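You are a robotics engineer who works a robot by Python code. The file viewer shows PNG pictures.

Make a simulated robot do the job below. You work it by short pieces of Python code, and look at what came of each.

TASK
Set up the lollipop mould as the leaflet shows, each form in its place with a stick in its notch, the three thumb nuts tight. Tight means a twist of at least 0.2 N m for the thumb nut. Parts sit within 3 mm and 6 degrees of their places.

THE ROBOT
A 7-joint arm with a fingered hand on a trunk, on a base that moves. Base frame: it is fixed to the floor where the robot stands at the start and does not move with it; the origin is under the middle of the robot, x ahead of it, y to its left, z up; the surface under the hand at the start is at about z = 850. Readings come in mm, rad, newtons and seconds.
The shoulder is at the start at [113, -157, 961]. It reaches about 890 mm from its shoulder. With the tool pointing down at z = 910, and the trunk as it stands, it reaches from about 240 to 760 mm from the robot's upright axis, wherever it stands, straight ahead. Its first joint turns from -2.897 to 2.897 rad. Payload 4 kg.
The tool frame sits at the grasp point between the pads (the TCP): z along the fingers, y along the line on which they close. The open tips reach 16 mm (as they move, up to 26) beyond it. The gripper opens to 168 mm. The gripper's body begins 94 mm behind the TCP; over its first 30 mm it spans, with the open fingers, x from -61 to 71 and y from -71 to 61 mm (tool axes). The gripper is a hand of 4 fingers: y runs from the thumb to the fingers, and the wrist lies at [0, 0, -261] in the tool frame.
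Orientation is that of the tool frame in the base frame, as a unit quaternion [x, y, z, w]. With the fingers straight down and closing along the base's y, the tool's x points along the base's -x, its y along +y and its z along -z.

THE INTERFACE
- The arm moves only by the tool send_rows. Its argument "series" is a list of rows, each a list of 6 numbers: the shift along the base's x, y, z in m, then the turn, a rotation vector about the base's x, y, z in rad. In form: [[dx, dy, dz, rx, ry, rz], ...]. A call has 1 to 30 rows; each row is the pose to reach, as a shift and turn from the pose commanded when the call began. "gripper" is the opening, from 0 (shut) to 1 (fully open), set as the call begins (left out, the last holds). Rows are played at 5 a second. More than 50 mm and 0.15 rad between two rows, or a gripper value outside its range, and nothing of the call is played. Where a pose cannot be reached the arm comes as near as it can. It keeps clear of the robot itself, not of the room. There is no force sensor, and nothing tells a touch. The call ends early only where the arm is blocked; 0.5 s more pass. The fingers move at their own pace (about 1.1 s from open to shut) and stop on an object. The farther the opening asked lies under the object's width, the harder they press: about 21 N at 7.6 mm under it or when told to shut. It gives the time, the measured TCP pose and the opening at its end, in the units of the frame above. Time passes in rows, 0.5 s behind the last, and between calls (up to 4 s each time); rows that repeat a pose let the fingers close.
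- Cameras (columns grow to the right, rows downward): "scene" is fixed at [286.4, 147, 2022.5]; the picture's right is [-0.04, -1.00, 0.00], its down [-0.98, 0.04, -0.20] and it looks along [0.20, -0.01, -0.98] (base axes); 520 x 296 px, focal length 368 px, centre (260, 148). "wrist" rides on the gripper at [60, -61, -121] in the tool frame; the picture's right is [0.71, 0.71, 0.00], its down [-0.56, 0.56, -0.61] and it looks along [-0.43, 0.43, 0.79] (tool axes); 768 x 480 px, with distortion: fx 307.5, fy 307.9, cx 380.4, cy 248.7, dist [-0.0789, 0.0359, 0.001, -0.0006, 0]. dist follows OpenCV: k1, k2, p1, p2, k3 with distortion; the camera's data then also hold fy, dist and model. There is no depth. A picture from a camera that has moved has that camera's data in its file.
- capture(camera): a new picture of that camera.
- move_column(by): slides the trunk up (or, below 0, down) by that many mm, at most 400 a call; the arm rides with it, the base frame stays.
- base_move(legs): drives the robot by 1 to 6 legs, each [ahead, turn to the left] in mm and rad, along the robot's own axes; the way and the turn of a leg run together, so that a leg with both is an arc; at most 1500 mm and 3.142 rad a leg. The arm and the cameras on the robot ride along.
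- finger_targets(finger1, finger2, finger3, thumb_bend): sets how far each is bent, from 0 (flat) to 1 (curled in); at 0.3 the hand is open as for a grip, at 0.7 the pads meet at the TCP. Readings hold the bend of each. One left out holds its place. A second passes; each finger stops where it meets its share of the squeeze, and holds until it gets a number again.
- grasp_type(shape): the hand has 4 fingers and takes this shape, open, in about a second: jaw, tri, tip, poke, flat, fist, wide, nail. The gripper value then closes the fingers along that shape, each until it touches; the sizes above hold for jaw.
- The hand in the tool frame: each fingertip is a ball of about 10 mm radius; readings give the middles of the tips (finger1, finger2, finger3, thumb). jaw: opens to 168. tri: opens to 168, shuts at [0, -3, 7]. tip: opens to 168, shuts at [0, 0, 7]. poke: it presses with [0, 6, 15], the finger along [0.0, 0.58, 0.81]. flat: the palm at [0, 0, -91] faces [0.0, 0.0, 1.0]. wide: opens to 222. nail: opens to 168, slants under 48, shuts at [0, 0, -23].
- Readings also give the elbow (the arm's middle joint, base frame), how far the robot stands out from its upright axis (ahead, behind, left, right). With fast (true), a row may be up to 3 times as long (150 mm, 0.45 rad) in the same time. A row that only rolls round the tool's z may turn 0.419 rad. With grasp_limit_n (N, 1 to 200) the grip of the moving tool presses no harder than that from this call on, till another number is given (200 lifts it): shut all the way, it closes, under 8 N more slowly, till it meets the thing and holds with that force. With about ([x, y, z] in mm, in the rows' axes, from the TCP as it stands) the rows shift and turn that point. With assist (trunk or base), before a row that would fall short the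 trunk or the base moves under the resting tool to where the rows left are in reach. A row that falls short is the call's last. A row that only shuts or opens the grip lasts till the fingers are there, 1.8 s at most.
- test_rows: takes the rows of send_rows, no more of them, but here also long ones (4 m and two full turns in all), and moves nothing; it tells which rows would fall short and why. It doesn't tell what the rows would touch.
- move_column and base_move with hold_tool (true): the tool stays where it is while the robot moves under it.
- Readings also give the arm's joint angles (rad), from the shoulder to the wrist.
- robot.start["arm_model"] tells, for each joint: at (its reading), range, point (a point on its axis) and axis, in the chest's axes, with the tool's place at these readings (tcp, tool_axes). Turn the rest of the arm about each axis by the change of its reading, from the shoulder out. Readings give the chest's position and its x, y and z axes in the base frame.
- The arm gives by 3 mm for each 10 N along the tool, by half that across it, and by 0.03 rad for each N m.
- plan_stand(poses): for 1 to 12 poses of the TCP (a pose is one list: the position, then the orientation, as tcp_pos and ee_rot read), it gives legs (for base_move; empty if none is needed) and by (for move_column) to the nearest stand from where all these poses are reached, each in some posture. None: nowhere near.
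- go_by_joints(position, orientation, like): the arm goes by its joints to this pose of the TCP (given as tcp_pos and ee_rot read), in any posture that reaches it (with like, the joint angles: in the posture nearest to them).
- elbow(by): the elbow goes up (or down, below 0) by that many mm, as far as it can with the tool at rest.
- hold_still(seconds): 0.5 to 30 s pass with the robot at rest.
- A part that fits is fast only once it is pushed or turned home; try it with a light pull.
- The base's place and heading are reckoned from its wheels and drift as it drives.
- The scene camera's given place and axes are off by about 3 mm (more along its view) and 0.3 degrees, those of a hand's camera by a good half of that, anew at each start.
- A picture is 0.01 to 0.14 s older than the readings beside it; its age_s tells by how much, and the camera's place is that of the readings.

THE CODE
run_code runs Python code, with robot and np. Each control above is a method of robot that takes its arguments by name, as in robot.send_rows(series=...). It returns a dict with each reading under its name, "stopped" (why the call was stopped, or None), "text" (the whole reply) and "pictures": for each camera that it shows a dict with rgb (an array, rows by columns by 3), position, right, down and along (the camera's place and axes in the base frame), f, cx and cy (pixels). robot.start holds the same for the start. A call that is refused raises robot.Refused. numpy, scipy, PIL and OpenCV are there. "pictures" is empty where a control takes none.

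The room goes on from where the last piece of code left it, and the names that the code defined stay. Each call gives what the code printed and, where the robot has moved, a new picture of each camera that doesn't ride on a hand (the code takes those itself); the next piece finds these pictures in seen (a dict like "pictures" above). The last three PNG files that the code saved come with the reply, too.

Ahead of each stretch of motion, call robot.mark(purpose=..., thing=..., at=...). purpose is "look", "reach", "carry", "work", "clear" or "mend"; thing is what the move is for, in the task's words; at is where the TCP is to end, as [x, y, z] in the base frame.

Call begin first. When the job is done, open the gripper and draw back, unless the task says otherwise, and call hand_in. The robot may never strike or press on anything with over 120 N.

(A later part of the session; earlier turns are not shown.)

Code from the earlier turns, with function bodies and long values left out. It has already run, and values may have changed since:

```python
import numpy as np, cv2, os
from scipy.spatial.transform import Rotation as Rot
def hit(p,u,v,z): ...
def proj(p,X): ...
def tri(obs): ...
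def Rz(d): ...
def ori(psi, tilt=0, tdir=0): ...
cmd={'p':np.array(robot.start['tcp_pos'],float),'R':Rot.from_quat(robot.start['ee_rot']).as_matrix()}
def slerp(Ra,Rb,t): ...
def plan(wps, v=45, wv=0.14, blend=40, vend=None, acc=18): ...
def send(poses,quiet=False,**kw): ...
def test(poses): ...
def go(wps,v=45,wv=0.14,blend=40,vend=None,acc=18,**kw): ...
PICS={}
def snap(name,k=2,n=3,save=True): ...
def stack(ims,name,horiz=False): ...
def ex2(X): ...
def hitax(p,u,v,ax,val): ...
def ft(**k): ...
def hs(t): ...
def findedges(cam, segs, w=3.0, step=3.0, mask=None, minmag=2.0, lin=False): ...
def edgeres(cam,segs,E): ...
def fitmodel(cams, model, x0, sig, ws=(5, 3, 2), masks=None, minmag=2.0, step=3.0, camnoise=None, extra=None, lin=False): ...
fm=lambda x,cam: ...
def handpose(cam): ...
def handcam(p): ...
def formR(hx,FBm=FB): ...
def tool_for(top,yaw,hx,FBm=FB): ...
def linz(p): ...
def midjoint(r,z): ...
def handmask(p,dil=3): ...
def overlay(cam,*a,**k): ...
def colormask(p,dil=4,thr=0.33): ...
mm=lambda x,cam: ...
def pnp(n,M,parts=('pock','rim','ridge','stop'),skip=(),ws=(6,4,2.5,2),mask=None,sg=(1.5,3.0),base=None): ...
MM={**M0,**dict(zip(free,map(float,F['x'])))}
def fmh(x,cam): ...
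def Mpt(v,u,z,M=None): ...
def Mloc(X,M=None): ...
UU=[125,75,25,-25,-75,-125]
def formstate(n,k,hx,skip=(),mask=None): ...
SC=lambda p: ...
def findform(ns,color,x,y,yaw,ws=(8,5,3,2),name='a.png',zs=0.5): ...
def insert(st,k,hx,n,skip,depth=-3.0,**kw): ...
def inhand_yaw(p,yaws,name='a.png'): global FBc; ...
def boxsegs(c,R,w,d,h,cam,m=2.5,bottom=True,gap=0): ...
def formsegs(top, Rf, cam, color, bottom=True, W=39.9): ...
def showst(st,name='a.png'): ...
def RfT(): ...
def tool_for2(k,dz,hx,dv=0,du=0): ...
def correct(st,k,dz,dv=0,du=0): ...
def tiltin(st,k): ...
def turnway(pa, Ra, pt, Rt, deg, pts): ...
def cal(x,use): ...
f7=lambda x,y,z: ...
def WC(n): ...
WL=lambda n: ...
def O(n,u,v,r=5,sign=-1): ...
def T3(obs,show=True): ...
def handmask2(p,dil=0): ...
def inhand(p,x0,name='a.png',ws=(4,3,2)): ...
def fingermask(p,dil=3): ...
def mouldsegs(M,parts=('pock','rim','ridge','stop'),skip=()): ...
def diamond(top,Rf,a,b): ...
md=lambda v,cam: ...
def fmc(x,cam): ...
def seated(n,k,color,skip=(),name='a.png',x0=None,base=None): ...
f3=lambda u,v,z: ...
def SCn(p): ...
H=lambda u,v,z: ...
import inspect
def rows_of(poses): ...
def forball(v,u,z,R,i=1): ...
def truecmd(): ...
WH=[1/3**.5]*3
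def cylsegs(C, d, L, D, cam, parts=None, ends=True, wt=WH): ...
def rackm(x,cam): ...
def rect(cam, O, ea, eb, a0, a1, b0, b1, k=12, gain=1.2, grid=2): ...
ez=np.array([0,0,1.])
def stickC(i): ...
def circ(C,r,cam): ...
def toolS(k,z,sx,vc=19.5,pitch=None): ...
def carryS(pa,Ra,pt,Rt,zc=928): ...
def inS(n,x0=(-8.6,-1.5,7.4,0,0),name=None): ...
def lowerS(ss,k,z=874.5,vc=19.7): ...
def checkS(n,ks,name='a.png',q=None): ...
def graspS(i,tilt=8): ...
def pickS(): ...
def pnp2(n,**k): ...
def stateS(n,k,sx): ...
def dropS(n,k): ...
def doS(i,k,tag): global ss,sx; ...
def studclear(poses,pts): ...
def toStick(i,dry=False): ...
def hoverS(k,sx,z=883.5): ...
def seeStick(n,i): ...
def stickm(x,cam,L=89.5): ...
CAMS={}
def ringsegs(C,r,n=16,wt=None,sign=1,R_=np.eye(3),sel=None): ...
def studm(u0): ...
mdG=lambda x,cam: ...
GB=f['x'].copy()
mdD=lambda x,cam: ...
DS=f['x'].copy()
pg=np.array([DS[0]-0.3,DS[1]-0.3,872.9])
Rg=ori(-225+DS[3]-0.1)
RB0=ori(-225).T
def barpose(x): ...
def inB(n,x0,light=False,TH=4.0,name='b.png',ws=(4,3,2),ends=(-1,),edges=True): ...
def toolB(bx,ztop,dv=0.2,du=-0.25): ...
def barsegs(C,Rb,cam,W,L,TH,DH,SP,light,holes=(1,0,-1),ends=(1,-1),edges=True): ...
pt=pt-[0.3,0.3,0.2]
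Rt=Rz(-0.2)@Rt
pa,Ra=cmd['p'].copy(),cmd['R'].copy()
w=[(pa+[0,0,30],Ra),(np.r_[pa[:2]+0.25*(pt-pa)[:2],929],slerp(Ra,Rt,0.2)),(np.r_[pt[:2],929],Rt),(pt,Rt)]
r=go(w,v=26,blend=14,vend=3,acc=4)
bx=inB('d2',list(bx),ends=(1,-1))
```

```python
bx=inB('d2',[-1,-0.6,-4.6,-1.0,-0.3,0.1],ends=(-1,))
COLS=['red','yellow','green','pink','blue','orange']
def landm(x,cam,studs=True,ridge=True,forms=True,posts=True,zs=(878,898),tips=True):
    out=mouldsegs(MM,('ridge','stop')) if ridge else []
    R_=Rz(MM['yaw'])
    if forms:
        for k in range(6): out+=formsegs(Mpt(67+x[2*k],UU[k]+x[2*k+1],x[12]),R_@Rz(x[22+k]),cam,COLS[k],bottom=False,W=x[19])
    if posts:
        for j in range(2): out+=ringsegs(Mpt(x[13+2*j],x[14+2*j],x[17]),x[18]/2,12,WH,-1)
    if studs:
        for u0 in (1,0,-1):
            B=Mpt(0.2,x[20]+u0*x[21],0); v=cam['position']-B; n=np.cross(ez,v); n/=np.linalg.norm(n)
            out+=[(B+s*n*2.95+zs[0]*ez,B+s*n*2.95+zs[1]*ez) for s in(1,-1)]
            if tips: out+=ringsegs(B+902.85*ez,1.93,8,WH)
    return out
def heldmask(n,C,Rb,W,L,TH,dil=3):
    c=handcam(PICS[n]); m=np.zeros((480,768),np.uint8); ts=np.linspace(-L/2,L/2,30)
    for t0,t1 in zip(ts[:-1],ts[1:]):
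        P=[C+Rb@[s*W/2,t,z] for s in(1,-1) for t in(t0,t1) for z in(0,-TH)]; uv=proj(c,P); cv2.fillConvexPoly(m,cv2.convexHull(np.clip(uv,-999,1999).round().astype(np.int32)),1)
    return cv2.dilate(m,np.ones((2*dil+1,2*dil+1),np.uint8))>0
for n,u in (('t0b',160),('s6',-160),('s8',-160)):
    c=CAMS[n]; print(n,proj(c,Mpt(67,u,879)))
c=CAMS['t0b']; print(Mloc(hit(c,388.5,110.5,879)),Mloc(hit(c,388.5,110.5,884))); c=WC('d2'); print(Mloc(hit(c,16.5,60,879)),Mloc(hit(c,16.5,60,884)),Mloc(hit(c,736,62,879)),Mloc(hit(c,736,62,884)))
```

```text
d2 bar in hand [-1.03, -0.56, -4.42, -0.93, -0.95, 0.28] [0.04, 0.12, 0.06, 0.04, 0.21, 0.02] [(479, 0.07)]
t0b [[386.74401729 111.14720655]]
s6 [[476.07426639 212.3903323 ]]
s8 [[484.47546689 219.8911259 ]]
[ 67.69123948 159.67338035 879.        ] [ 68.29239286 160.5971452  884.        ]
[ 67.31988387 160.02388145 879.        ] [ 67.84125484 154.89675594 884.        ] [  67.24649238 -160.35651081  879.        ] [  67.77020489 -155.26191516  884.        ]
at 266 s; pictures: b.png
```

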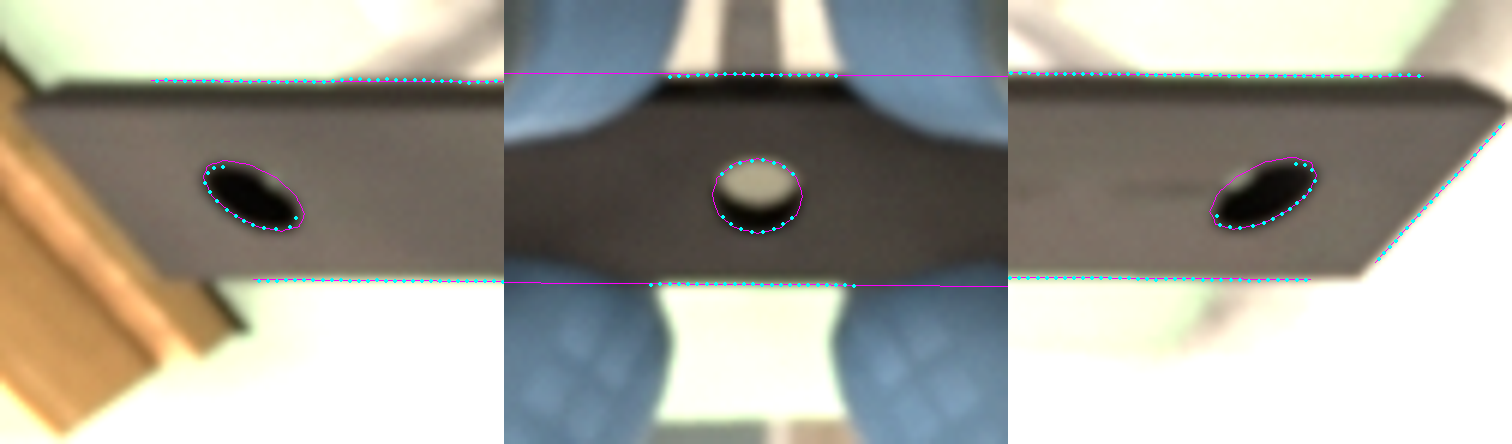

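```python
import time
ns=['d2','s8','s11','t3b','t2b','t1d','t0b','s9']
cams=[WL(n) for n in ns]; masks=[handmask(PICS[n],2) for n in ns]
masks[0]=masks[0]|heldmask('d2',*barpose(bx),18,345,4)
x0=np.r_[np.zeros(12),879.3,67.3,160,67.3,-160,879,7,39.8,-0.25,158.3,np.zeros(6)]
sg=np.r_[np.full(12,0.5),1,1,1,1,1,2,1,0.3,0.3,0.2,np.full(6,0.8)]
t0=time.time()
fl=fitmodel(cams,landm,x0,sg,ws=(3,2),masks=masks,step=6,minmag=1.0,camnoise=(1.0,3.0))
LM=fl['x'].copy(); print(time.time()-t0,LM.round(2).tolist(),fl['rms']); print(fl['cn'].round(1))
overlay(fl['cams'][0],landm(LM,cams[0]),E=fl['E'][0],box=(0,0,768,260),k=2,gain=1.1).save('a.png')
```

```text
213.25398564338684 [0.47, -0.19, 0.49, 0.04, -0.14, 0.22, 0.59, -0.01, 0.17, 0.08, 0.57, 0.12, 878.82, 67.15, 159.86, 67.19, -160.26, 878.69, 7.21, 39.81, -0.13, 158.07, -0.28, -0.16, -0.1, -0.07, -0.11, 0.23] [(279, 0.17), (329, 0.13), (351, 0.16), (342, 0.15), (291, 0.17), (187, 0.14), (123, 0.11), (131, 0.18)]
[[ 0.3 -0.2 -0.5  0.2  1.9 -0. ]
 [ 0.1 -0.1  0.3  1.5  0.7  0.6]
 [-0.  -0.3  0.1 -2.3  1.   0.1]
 [-0.  -0.6  0.2  0.3  0.6 -0.3]
 [ 0.2  1.2  0.7 -1.8 -1.9  2.1]
 [-0.3 -0.5  0.8  0.8 -3.7 -0.8]
 [-0.2  0.5 -0.4 -2.3 -3.   3.7]
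 [ 0.1 -0.5 -0.1 -1.  -0.5  0.5]]
at 266 s; pictures: a.png
```

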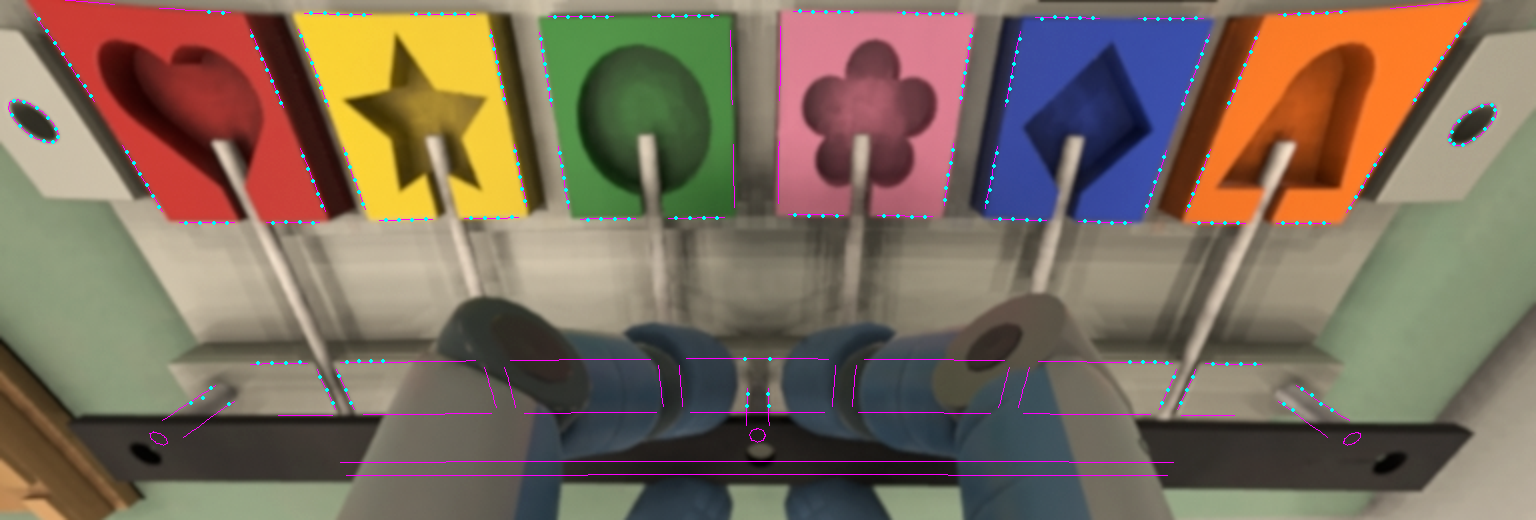

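```python
SPB=158.05
exec(inspect.getsource(inB).replace('158.3','SPB'))
def pnp3(n,mask,name=None,**k):
    c=WL(n); S=landm(LM,c,**k)
    q=fitmodel([c],lambda x,cam:S,[0],[1],ws=(4,3,2),masks=[mask],minmag=1.0,step=4,camnoise=(1.5,4.0))
    if name: overlay(q['cams'][0],S,E=q['E'][0],box=(0,0,768,330),k=2,gain=1.1).save(name)
    return q
STUD=lambda k,z=902.85:Mpt(0.2,-0.13+k*SPB,z)
def stateB(n,bx,TH,name=None,**kw):
    C,Rb=barpose(bx); q=pnp3(n,handmask(PICS[n],2)|heldmask(n,C,Rb,18,345,TH),name,**kw); tp,tR=handpose(q['cams'][0])
    Cw=tp+tR@C; Rw=tR@Rb
    print(n,q['rms'],'hand-cmd',(tp-PICS[n]['cmd'][0]).round(2),(1000*Rot.from_matrix(tR@PICS[n]['cmd'][1].T).as_rotvec()).round(1))
    for k in(1,0,-1): print('   hole',k,'underside rel. stud tip',(Rz(-MM['yaw'])@(Cw+k*SPB*Rw[:,1]-TH*Rw[:,2]-STUD(k))).round(2))
    print('   bar turn',np.degrees(Rot.from_matrix(Rz(-MM['yaw'])@Rw).as_rotvec()).round(2))
    return dict(C=Cw,R=Rw,tp=tp,tR=tR)
bx=inB('d2',list(bx),ends=(-1,),name=None); sb=stateB('d2',bx,4.0)
```

```text
d2 bar in hand [-0.96, -0.56, -4.3, -0.9, -1.06, 0.26] [0.04, 0.12, 0.06, 0.04, 0.21, 0.02] [(480, 0.07)]
d2 [(418, 0.17)] hand-cmd [-0.32 -0.41 -0.38] [1.4 2.1 4.9]
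   hole 1 underside rel. stud tip [-0.93 -0.83  1.61]
   hole 0 underside rel. stud tip [-0.54 -0.81  4.19]
   hole -1 underside rel. stud tip [-0.16 -0.79  6.78]
   bar turn [-0.94 -0.65  0.14]
at 266 s; pictures: none, as the robot has not moved
```

```python
def corrB(sb,TH,gap,roll=0.5):
    a=Rot.from_matrix(Rz(-MM['yaw'])@sb['R']).as_rotvec(); a[1]*=roll
    dR=Rot.from_rotvec(-Rz(MM['yaw'])@a).as_matrix()
    B=sb['C']-TH*sb['R'][:,2]; tpn=STUD(0)+gap*ez-dR@(B-sb['tp'])
    return cmd['p']+(tpn-sb['tp']),dR@cmd['R']
pn,Rn=corrB(sb,4.0,1.6)
r=send([((cmd['p']+pn)/2+[0,0,0.5],slerp(cmd['R'],Rn,0.6)),(pn,Rn)])
p=snap('d3',save=False); bx=inB('d3',list(bx),ends=(-1,)); sb=stateB('d3',bx,4.0,name='a.png')
```

```text
t 267.2 stop None tcp [ 447.1 -213.5  912. ] err [-0.1  0.6 -1.1] [-1.5 -1.1  3.6] gap 25.8 q [ 0.4   0.15  0.07  2.3  -0.01  0.78  1.82] chest [-4.7, -14.3, 1095.7]
d3 bar in hand [-0.96, -0.6, -4.28, -0.89, -1.15, 0.26] [0.04, 0.13, 0.06, 0.04, 0.21, 0.03] [(480, 0.06)]
d3 [(422, 0.17)] hand-cmd [-0.06 -0.93 -0.33] [-1.   1.3  1.2]
   hole 1 underside rel. stud tip [ 0.88 -0.58  1.32]
   hole 0 underside rel. stud tip [ 0.27 -0.58  1.67]
   hole -1 underside rel. stud tip [-0.34 -0.58  2.02]
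   bar turn [-0.13 -0.46 -0.22]
at 267 s; pictures: scene, b.png, a.png
```

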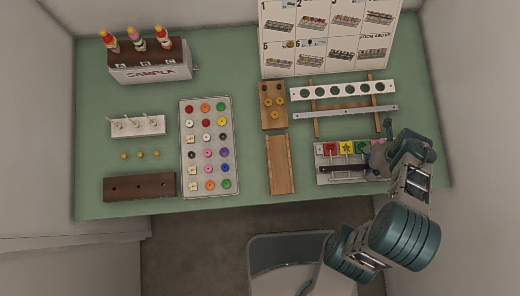

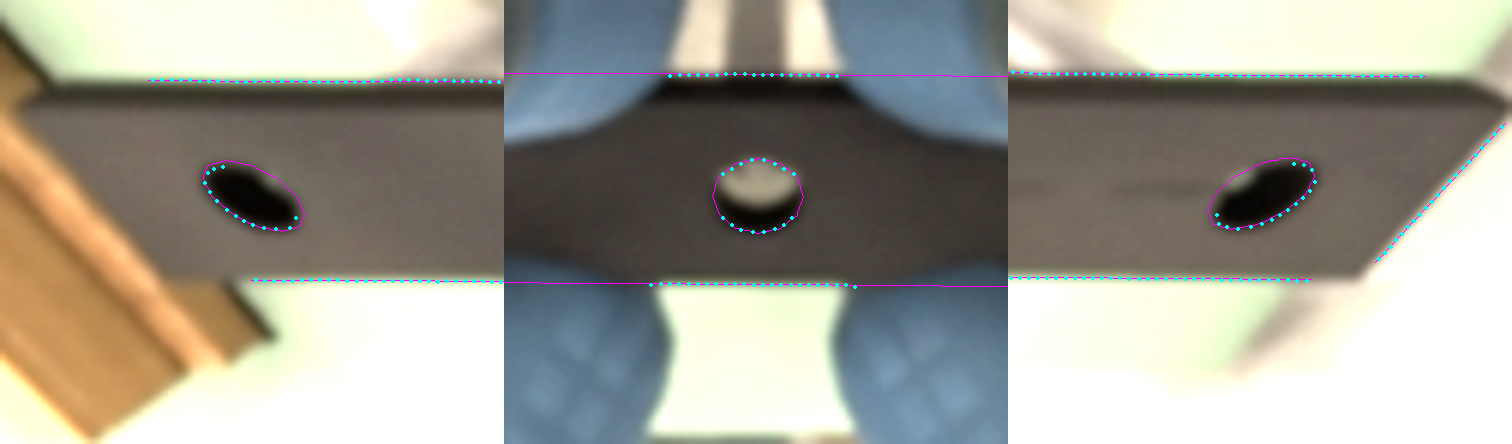

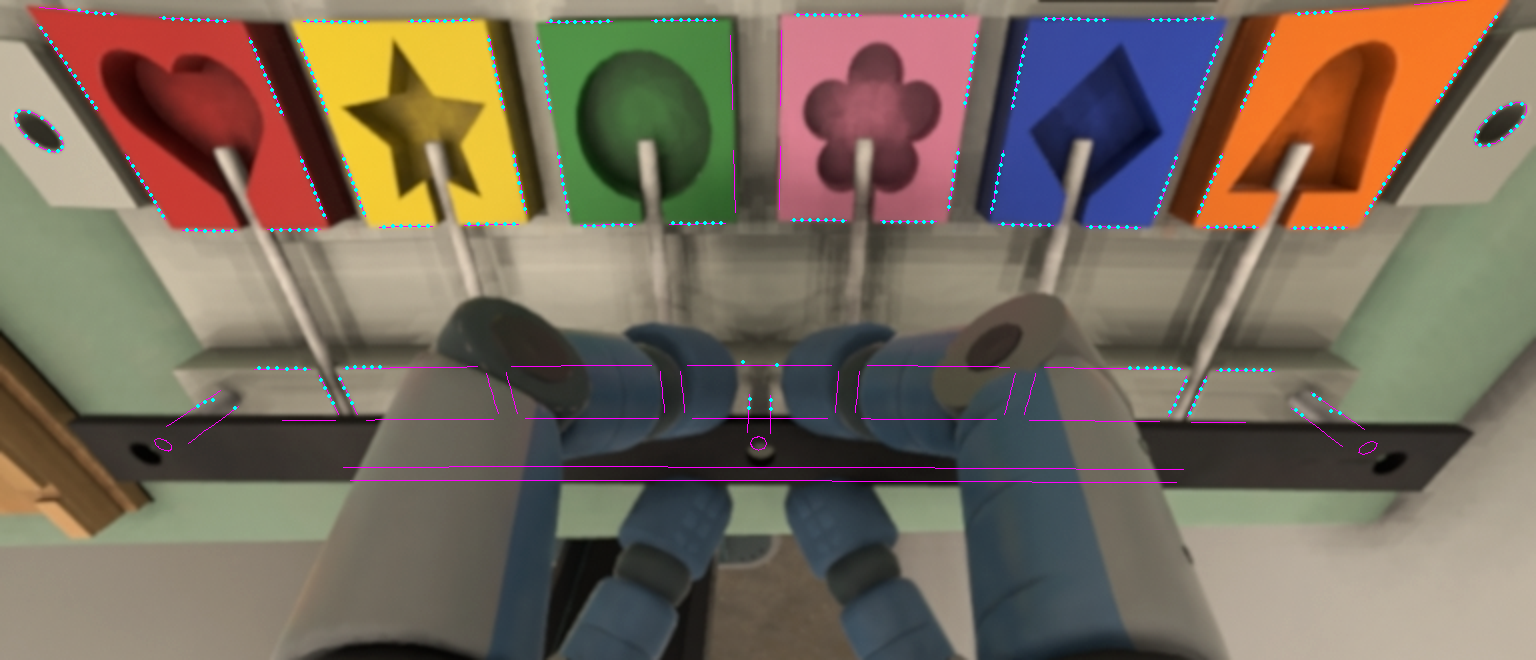

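```python
p0=cmd['p']+[-0.2,0.45,0]; Rn=Rz(0.12)@cmd['R']
r=send([(p0+[0,0,-d],Rn) for d in (0.5,1.8,3.2,5.0,7.5)]); print(r['fingertips'])
p=snap('d4'); bx=inB('d4',list(bx),ends=(-1,)); sb=stateB('d4',bx,4.0)
```

```text
t 268.7 stop None tcp [ 447.6 -213.7  906.1] err [ 0.6 -0.   0.5] [-0.7  0.8  3.4] gap 25.7 q [ 0.4   0.15  0.09  2.31 -0.01  0.76  1.82] chest [-4.9, -14.2, 1095.7]
[[20.8, 0.0, 6.7], [-0.1, 23.4, 6.2], [-24.0, 0.3, 7.0], [0.0, -20.6, 7.1]]
d4 bar in hand [-0.91, -0.21, -4.4, -0.67, -1.11, 0.48] [0.05, 0.21, 0.08, 0.06, 0.22, 0.04] [(464, 0.08)]
d4 [(426, 0.2)] hand-cmd [ 0.71 -0.29  0.07] [-0.6  2.2  0.4]
   hole 1 underside rel. stud tip [ 0.68  0.92 -5.21]
   hole 0 underside rel. stud tip [ 0.89  0.92 -5.54]
   hole -1 underside rel. stud tip [ 1.11  0.92 -5.87]
   bar turn [ 0.12 -0.37  0.08]
at 269 s; pictures: scene, d4.png, b.png
```

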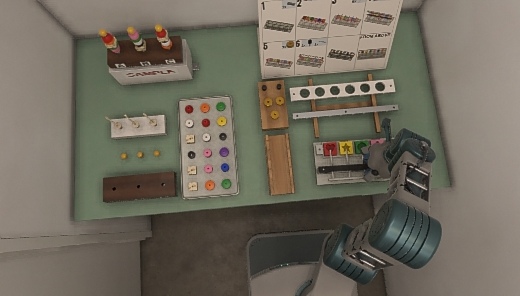

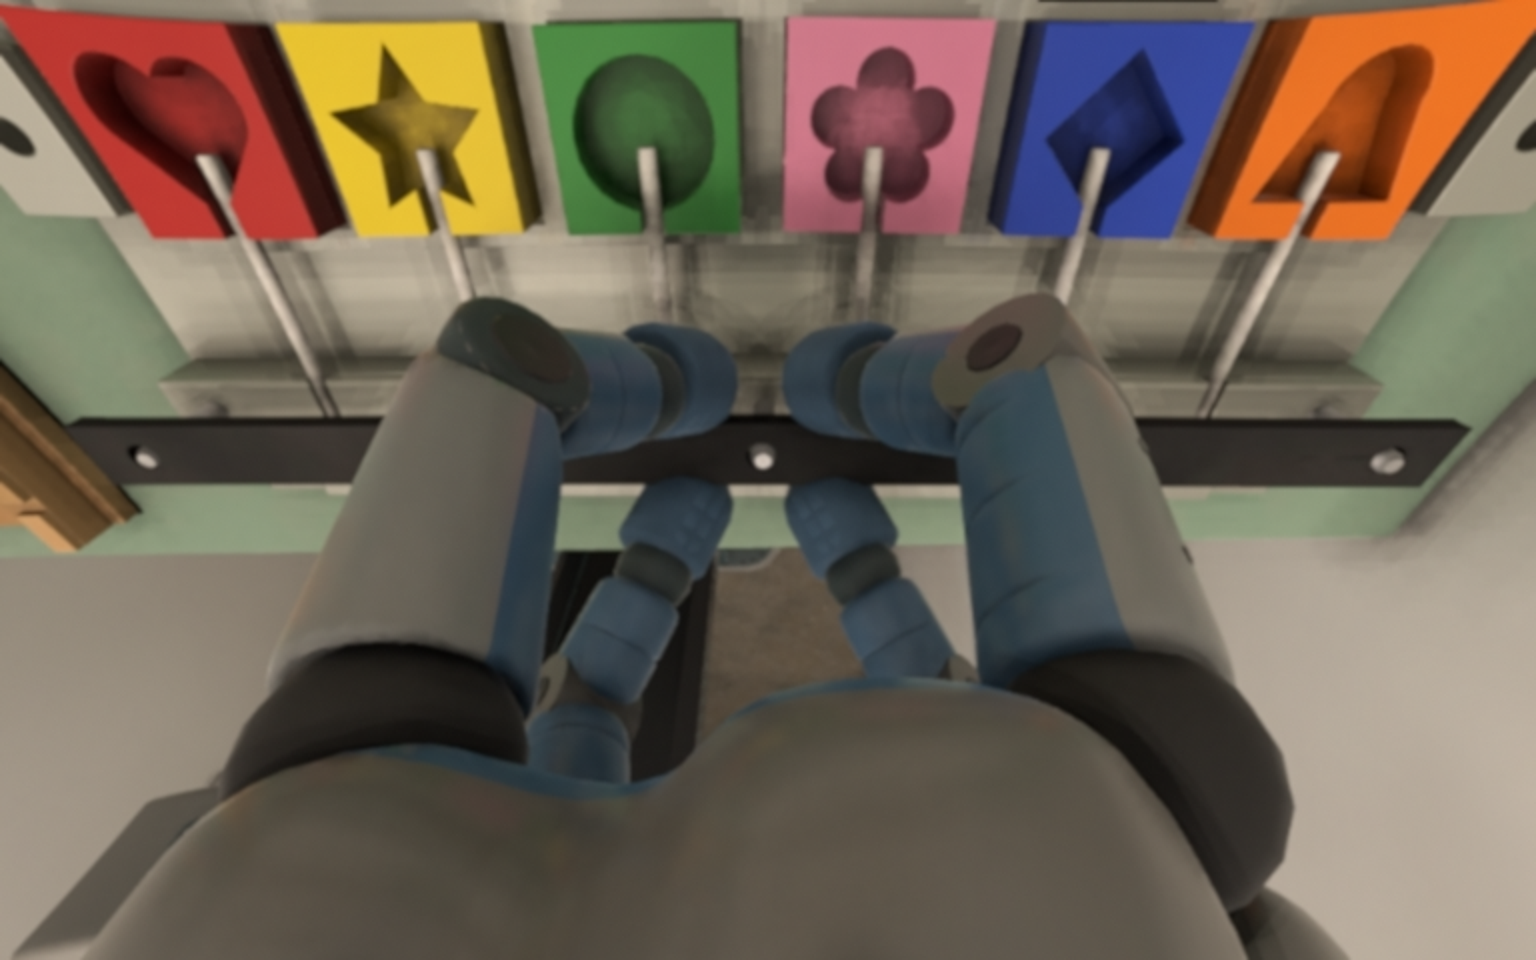

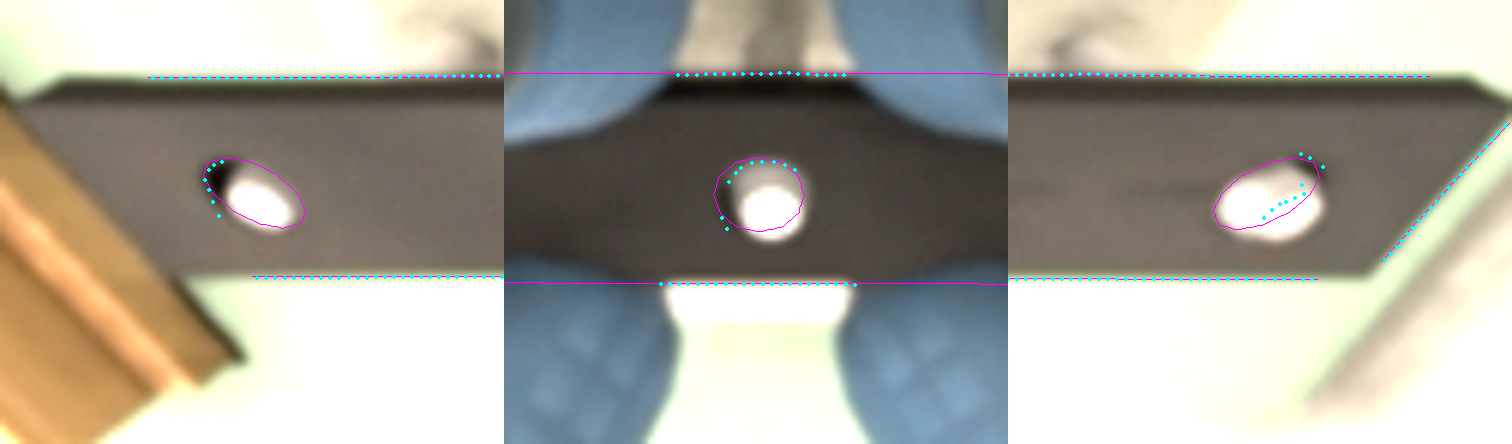

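```python
pn=np.array([cmd['p'][0]-0.6,cmd['p'][1]-0.6,892.3])
r=go([(pn,cmd['R'])],v=5,vend=2,acc=4); print(r['fingertips'])
p=snap('d5',save=False)
robot.mark(purpose='clear',thing='dark strip',at=[float(x) for x in pn+[0,0,36]])
r=send([(cmd['p'].copy(),cmd['R'])],gripper=0.215); print(r['fingertips'])
p=snap('d6')
```

```text
t 270.0 stop None tcp [ 447.1 -213.9  893.2] err [0.7 0.4 0.9] [1.1 0.  3.4] gap 25.8 q [ 0.4   0.16  0.13  2.32 -0.01  0.7   1.82] chest [-4.8, -14.2, 1095.7]
[[21.8, 0.2, 6.5], [-0.1, 23.4, 6.2], [-22.3, 0.0, 6.4], [0.0, -20.6, 7.1]]
t 271.4 stop None tcp [ 447.7 -214.5  893.1] err [ 1.3 -0.2  0.8] [-1.5 -1.1  3.4] gap 37.7 q [ 0.4   0.16  0.13  2.32 -0.01  0.7   1.82] chest [-4.9, -14.3, 1095.7]
[[26.6, 0.1, 6.3], [-0.2, 27.5, 4.7], [-27.3, 0.1, 5.1], [-0.2, -24.6, 6.0]]
at 272 s; pictures: scene, d6.png
```

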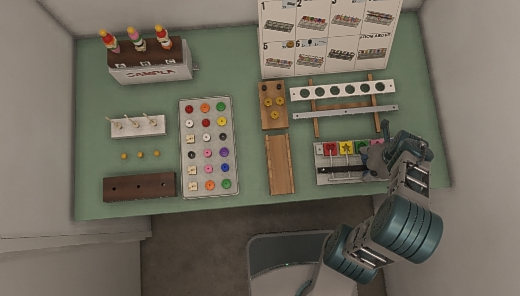

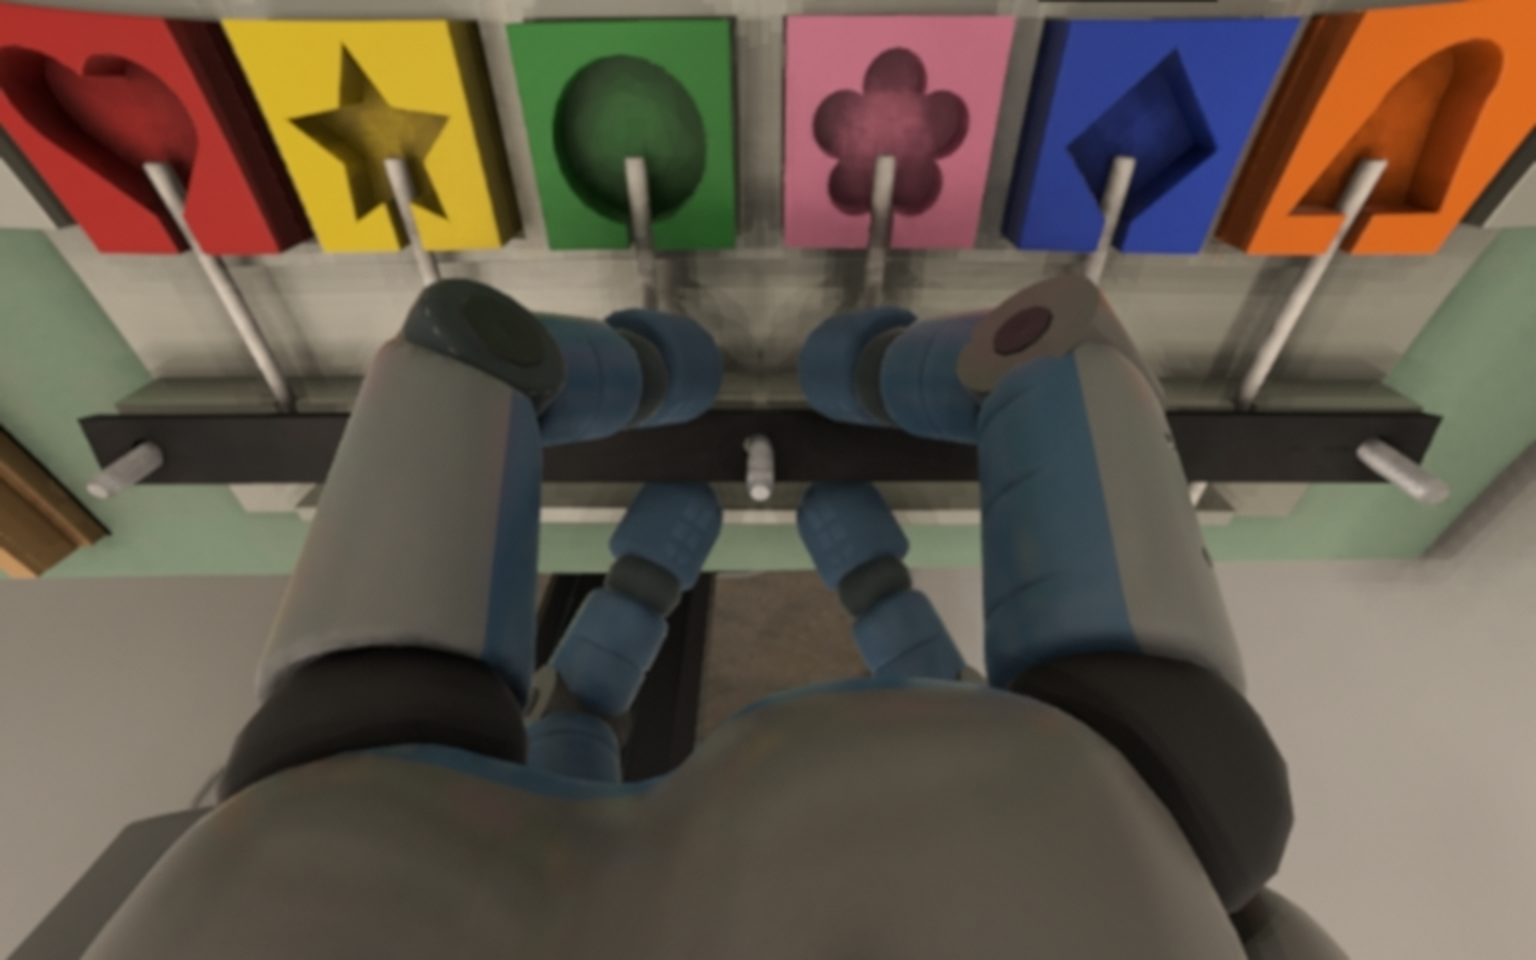

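```python
def seatB(n,ztop,TH,light,name='a.png'):
    p=PICS[n]; m0=handmask(p,2)
    q=pnp3(n,m0,ridge=False,zs=(ztop+2,898)); c=q['cams'][0]
    if not light: c=dict(c); c['rgb']=c['srgb']
    md=lambda x,cam:barsegs(Mpt(x[0],x[1],x[2]),Rz(MM['yaw'])@Rot.from_rotvec(np.radians(x[3:6])).as_matrix(),cam,18.05,344.3,TH,7.2,SPB,light,holes=())
    f=fitmodel([c],md,[0.2,-0.1,ztop,0,0,0],[0.5,0.5,5,2,0.3,0.2],ws=(6,4,3,2),masks=[m0],step=2,minmag=1)
    print(n,'bar top v,u,z,turns',f['x'].round(2).tolist(),f['sd'].round(2).tolist(),f['rms'])
    overlay(c,md(f['x'],c),E=f['E'][0],box=(0,170,768,290),k=2,gain=1.6).save(name)
seatB('d6',880.2,4,False)
print(tri([(WC('d0'),200,49),(WC('d1'),144,50.5)]),tri([(WC('d0'),186,9),(WC('d1'),122,0)]))
print(hit(WC('d0'),382,49,858),hit(WC('d0'),382,49,863))
```

```text
d6 bar top v,u,z,turns [4.58, 0.24, 892.16, 0.24, 0.91, 0.18] [0.17, 0.41, 0.26, 0.09, 0.28, 0.06] [(306, 0.16)]
(array([647. , -59.7, 855.7]), [array([-0.2, -0.8]), array([0.4, 1. ])]) (array([662.2, -55.7, 850.8]), [array([0.1, 0.4]), array([-0.2, -0.6])])
[ 649.65216007 -150.04498114  858.        ] [ 650.00225765 -150.00182617  863.        ]
at 272 s; pictures: a.png
```

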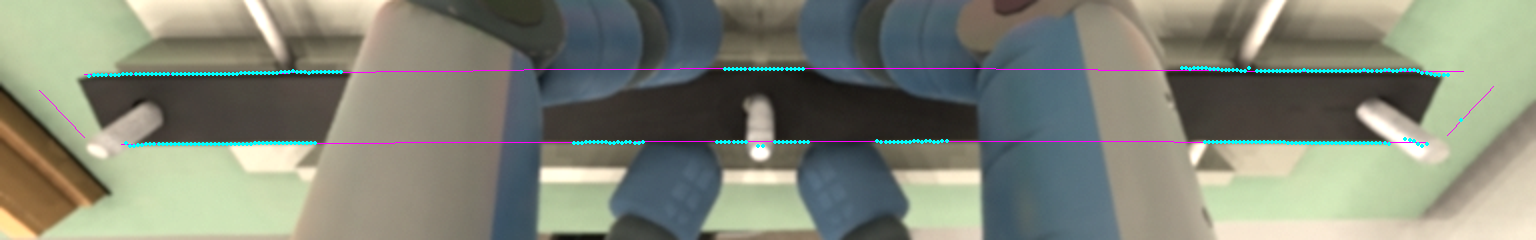

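```python
q=pnp3('d6',handmask(PICS['d6'],2),ridge=False,zs=(883,898)); c=q['cams'][0]; print(q['cn'].round(1),q['rms'])
for z in (878,880.2,883): print(z,Mloc(hit(c,40.5,210.5,z)).round(1),Mloc(hit(c,720,208,z)).round(1))
S=barsegs(Mpt(0.2,-0.1,880.2),Rz(MM['yaw']),c,18,344.3,4,7.2,SPB,True)
stack([overlay(c,S,box=b,k=7,gain=1.6) for b in ((25,185,125,260),(640,185,740,260))],'a.png',horiz=True)
```

```text
[[ 0.8 -0.1  0.  -1.3  2.2 -1.9]] [(404, 0.2)]
878 [  4.5 181.3 878. ] [   7. -176.  878.]
880.2 [  5.8 178.3 880.2] [   8.3 -173.1  880.2]
883 [  7.5 174.5 883. ] [   9.9 -169.5  883. ]
at 272 s; pictures: a.png
```

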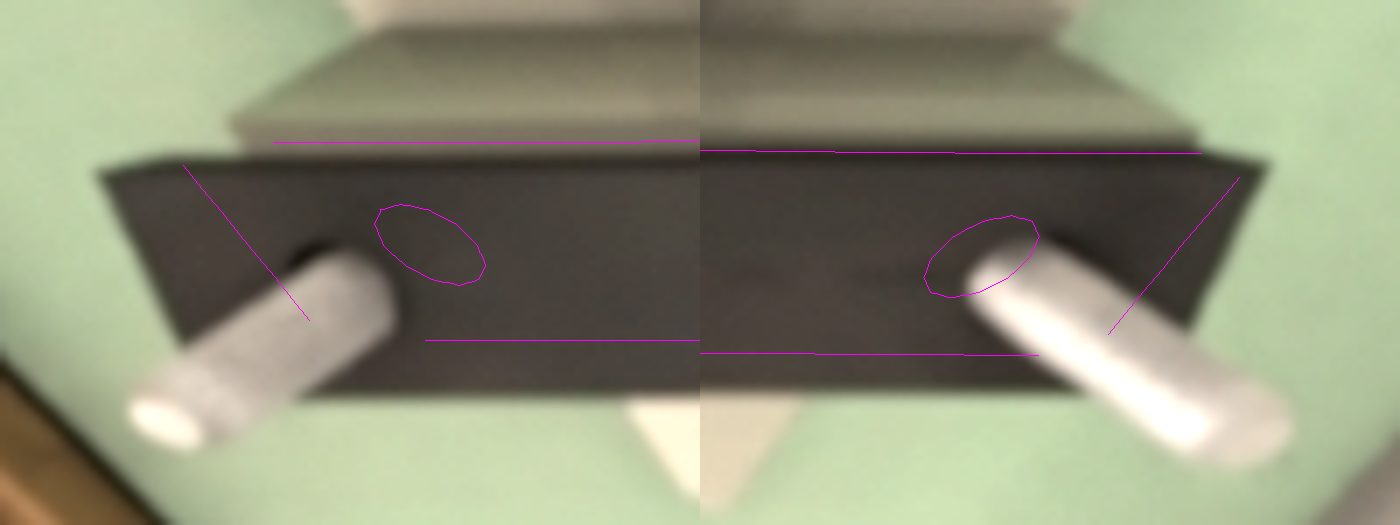

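```python
r=send([(cmd['p']+[-1.0,0,0.8],cmd['R']),(cmd['p']+[-1.3,0,1.5],cmd['R'])],gripper=0.275); print(r['fingertips'])
p=snap('d7',save=False)
def lookB(n,z,TH,name='a.png'):
    q=pnp3(n,handmask(PICS[n],2),ridge=False,zs=(z+3,898)); c=q['cams'][0]; print(q['cn'].round(1),q['rms'])
    S=barsegs(Mpt(0.2,-0.1,z),Rz(MM['yaw']),c,18,344.3,TH,7.2,SPB,True); ims=[]
    for k in (1,0,-1):
        u,v=proj(c,STUD(k,z))[0].round().astype(int); u=int(np.clip(u,50,718)); ims.append(overlay(c,S,box=(u-50,v-35,u+50,v+45),k=5,gain=1.4))
    stack(ims,name,horiz=True); return c
c=lookB('d7',880.2,4)
```

```text
t 272.4 stop None tcp [ 445.5 -212.3  895.4] err [0.4 2.  1.6] [ 1.4 -4.5  3.3] gap 45.3 q [ 0.4   0.16  0.12  2.33 -0.01  0.71  1.82] chest [-4.9, -13.9, 1095.7]
[[30.3, 0.5, 5.8], [0.6, 30.7, 6.0], [-31.1, 0.3, 7.0], [-0.3, -32.5, 6.7]]
[[ 1.  -1.3 -0.5 -4.6  4.2 -1.6]] [(357, 0.27)]
at 273 s; pictures: scene, a.png
```

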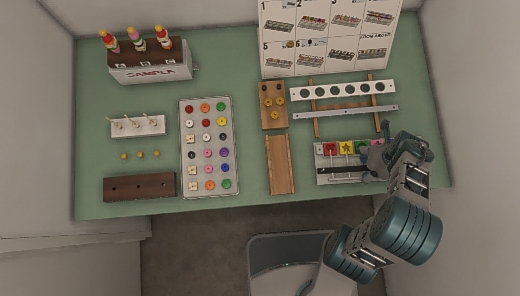

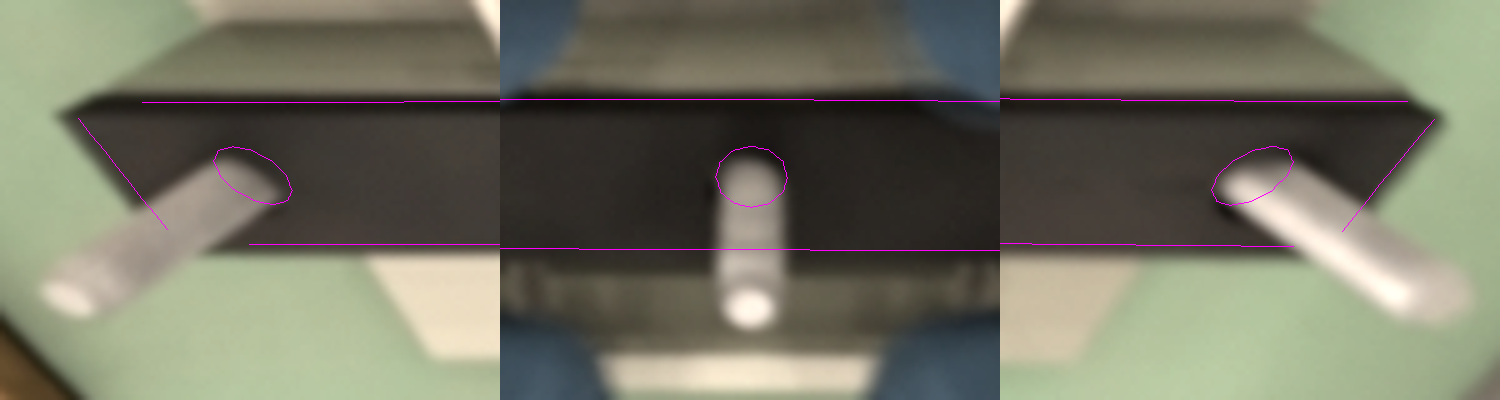

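```python
pg=np.array([GB[0]-0.6,GB[1]-0.5,875.6]); Rg=ori(-225+GB[3]-0.25); pa,Ra=cmd['p'].copy(),cmd['R'].copy()
robot.mark(purpose='reach',thing='grey bar',at=[float(x) for x in pg])
w=[(np.r_[pa[:2],926],Ra),(np.r_[pa[:2]+0.8*(pg-pa)[:2],920],Rg),(pg+[0,0,22],Rg),(pg,Rg)]
poses=plan(w,v=34,blend=16,vend=4); print(len(poses),test(poses).split('\n')[0],studclear([(pa,Ra)]+poses,[(33,0,7),(-33,0,7),(0,33,7),(0,-33,7)]))
r=send(poses); print(r['fingertips'])
p=snap('e0',save=False); bx=inB('e0',[0,0,-4.8,0,0,0],light=True,TH=7.5,ends=(1,-1))
```

```text
13 every row is in reach 6.338511147398993
t 276.1 stop None tcp [ 632.  -151.7  875.2] err [-0.3  0.2 -0.4] [-0.4  4.5  0.2] gap 45.9 q [0.19 0.08 0.62 1.62 0.   0.9  2.06] chest [-4.7, -14.2, 1095.7]
[[32.2, 0.1, 6.5], [0.6, 32.9, 7.4], [-32.8, -0.9, 6.9], [-0.7, -31.6, 6.5]]
e0 bar in hand [0.54, 0.3, -4.58, -0.01, -0.47, 0.25] [0.03, 0.07, 0.03, 0.02, 0.13, 0.02] [(624, 0.08)]
at 276 s; pictures: scene, b.png
```

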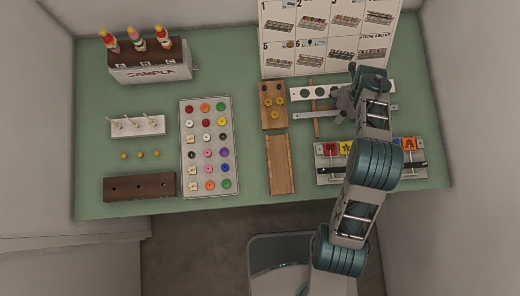

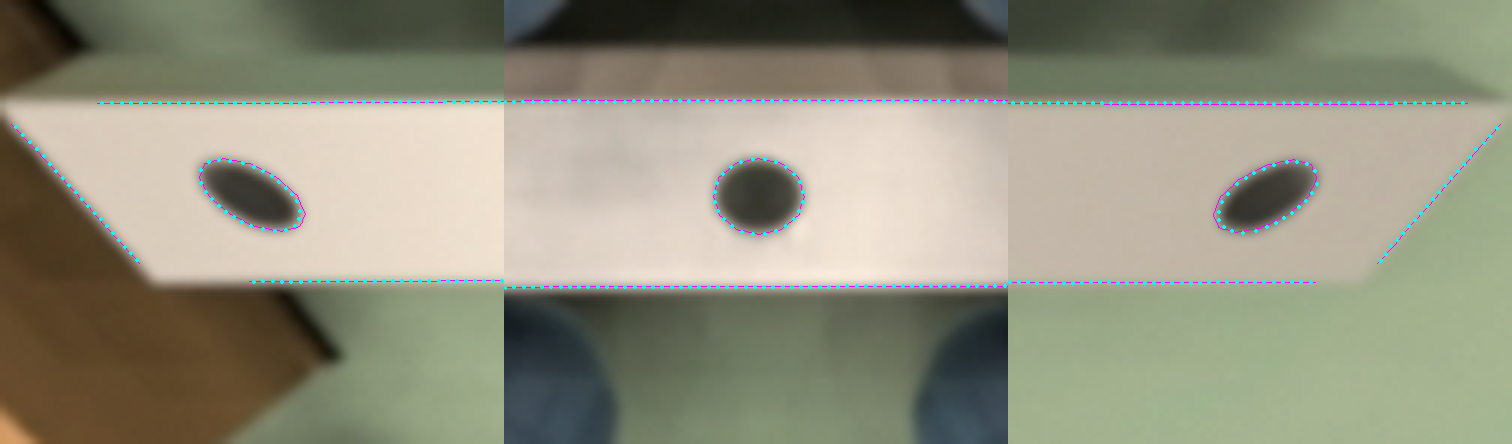

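```python
r=send([(cmd['p'].copy(),cmd['R'])],gripper=0.0,grasp_limit_n=14); print(r['fingertips'])
p=snap('e1',save=False); bx=inB('e1',list(bx),light=True,TH=8,ends=(1,-1),name=None)
T=np.array(r['fingertips']); assert np.all(np.abs(np.hypot(T[:,0],T[:,1])-22.5)<5)
pt,Rt=toolB(bx,902.85+8+5.0,du=-0.13); pt=pt-[0.1,-0.4,-0.2]; Rt=Rz(-0.15)@Rt
robot.mark(purpose='carry',thing='grey bar',at=[float(x) for x in pt-[0,0,26]])
pa,Ra=cmd['p'].copy(),cmd['R'].copy()
w=[(pa+[0,0,26],Ra),(np.r_[pa[:2]+0.4*(pt-pa)[:2],931],slerp(Ra,Rt,0.4)),(np.r_[pt[:2],931],Rt),(pt,Rt)]
r=go(w,v=26,blend=14,vend=3,acc=4); print(r['fingertips'])
p=snap('e2'); bx=inB('e2',list(bx),light=True,TH=8,ends=(1,-1),ws=(8,5,3,2))
```

```text
t 277.2 stop None tcp [ 632.2 -151.6  875.4] err [-0.1  0.3 -0.2] [-0.4  4.5  0.2] gap 28.1 q [0.19 0.08 0.62 1.62 0.   0.9  2.06] chest [-4.6, -14.1, 1095.7]
[[24.7, 0.2, 8.0], [-0.4, 23.3, 7.1], [-23.8, 0.4, 6.0], [0.9, -23.8, 7.7]]
e1 bar in hand [0.34, 0.28, -4.97, 0.01, -0.42, 0.24] [0.03, 0.07, 0.03, 0.02, 0.14, 0.02] [(561, 0.08)]
t 280.9 stop None tcp [ 445.5 -214.6  920.1] err [ 0.   0.3 -0.9] [1.5 0.8 7.3] gap 27.9 q [0.4  0.15 0.04 2.31 0.01 0.8  1.81] chest [-3.7, -13.6, 1097.1]
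[[21.9, 0.1, 6.2], [-0.1, 22.0, 6.0], [-22.2, -0.1, 5.9], [0.5, -22.0, 5.1]]
e2 bar in hand [0.05, 0.15, -4.16, -0.09, -0.39, 0.14] [0.03, 0.07, 0.03, 0.02, 0.14, 0.02] [(518, 0.07)]
at 281 s; pictures: scene, e2.png, b.png
```

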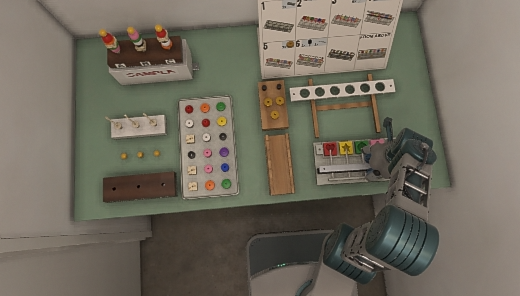

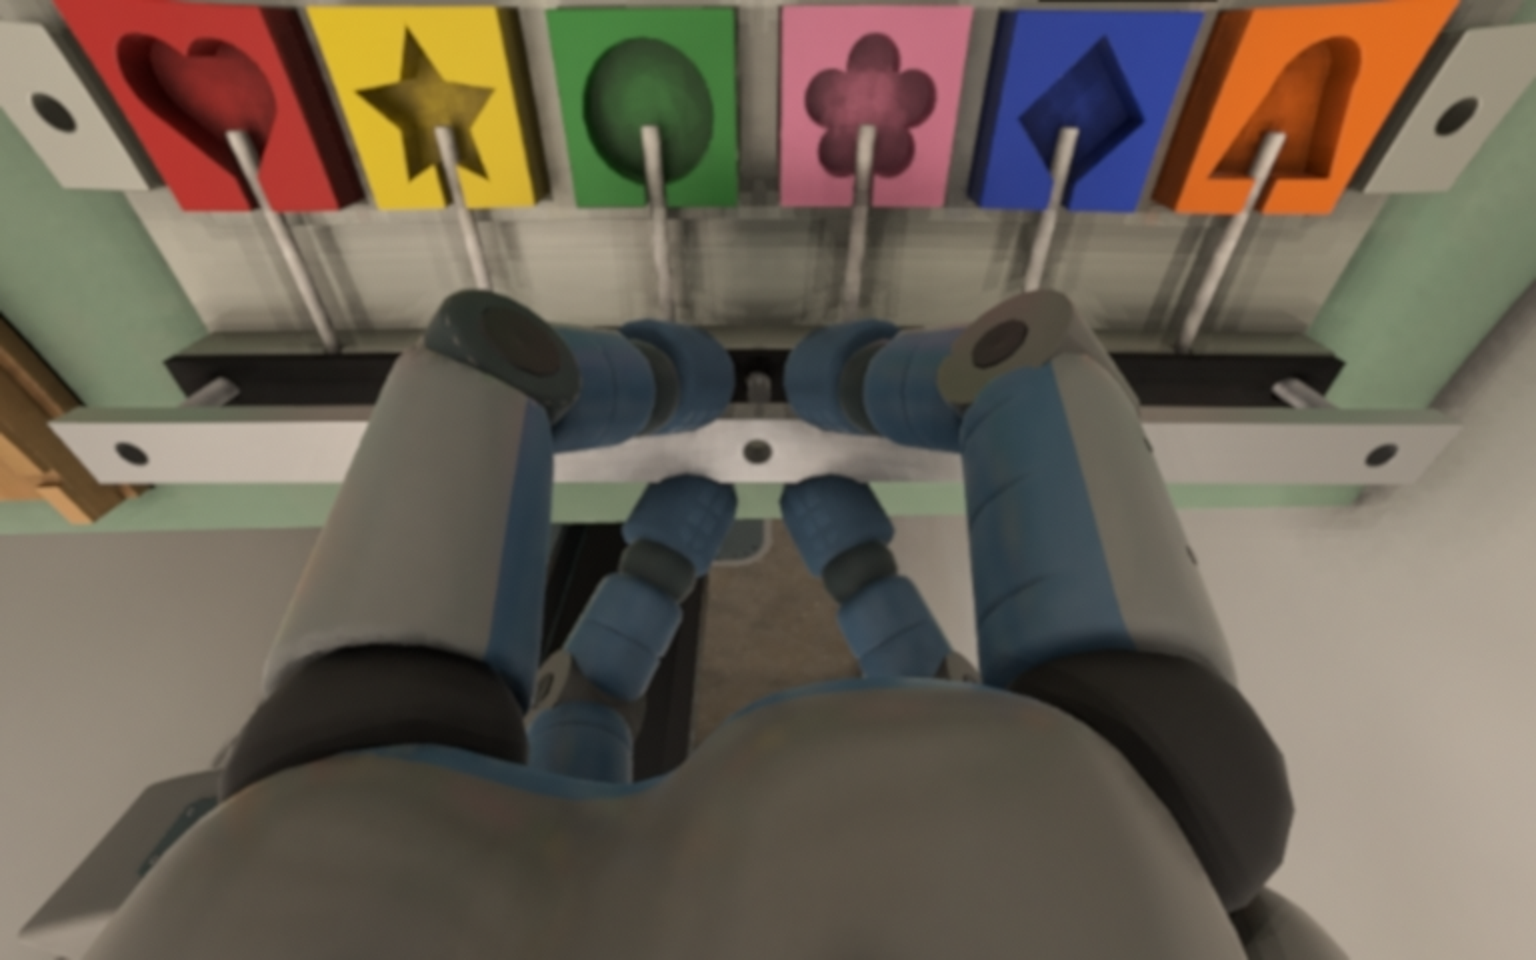

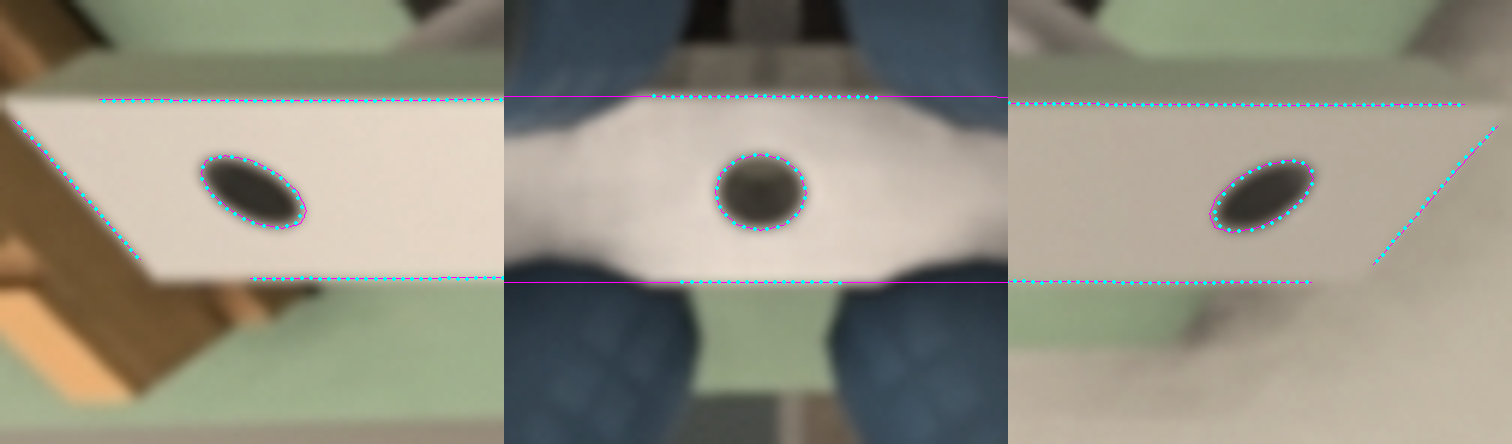

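```python
sb=stateB('e2',bx,8.0,name='a.png',ridge=False,zs=(883,898))
```

```text
e2 [(294, 0.17)] hand-cmd [-0.37  0.06 -0.66] [-0.6  1.3  5. ]
   hole 1 underside rel. stud tip [-0.86  0.32  4.96]
   hole 0 underside rel. stud tip [-0.77  0.32  5.35]
   hole -1 underside rel. stud tip [-0.67  0.32  5.74]
   bar turn [-0.14  0.11  0.03]
at 281 s; pictures: a.png
```

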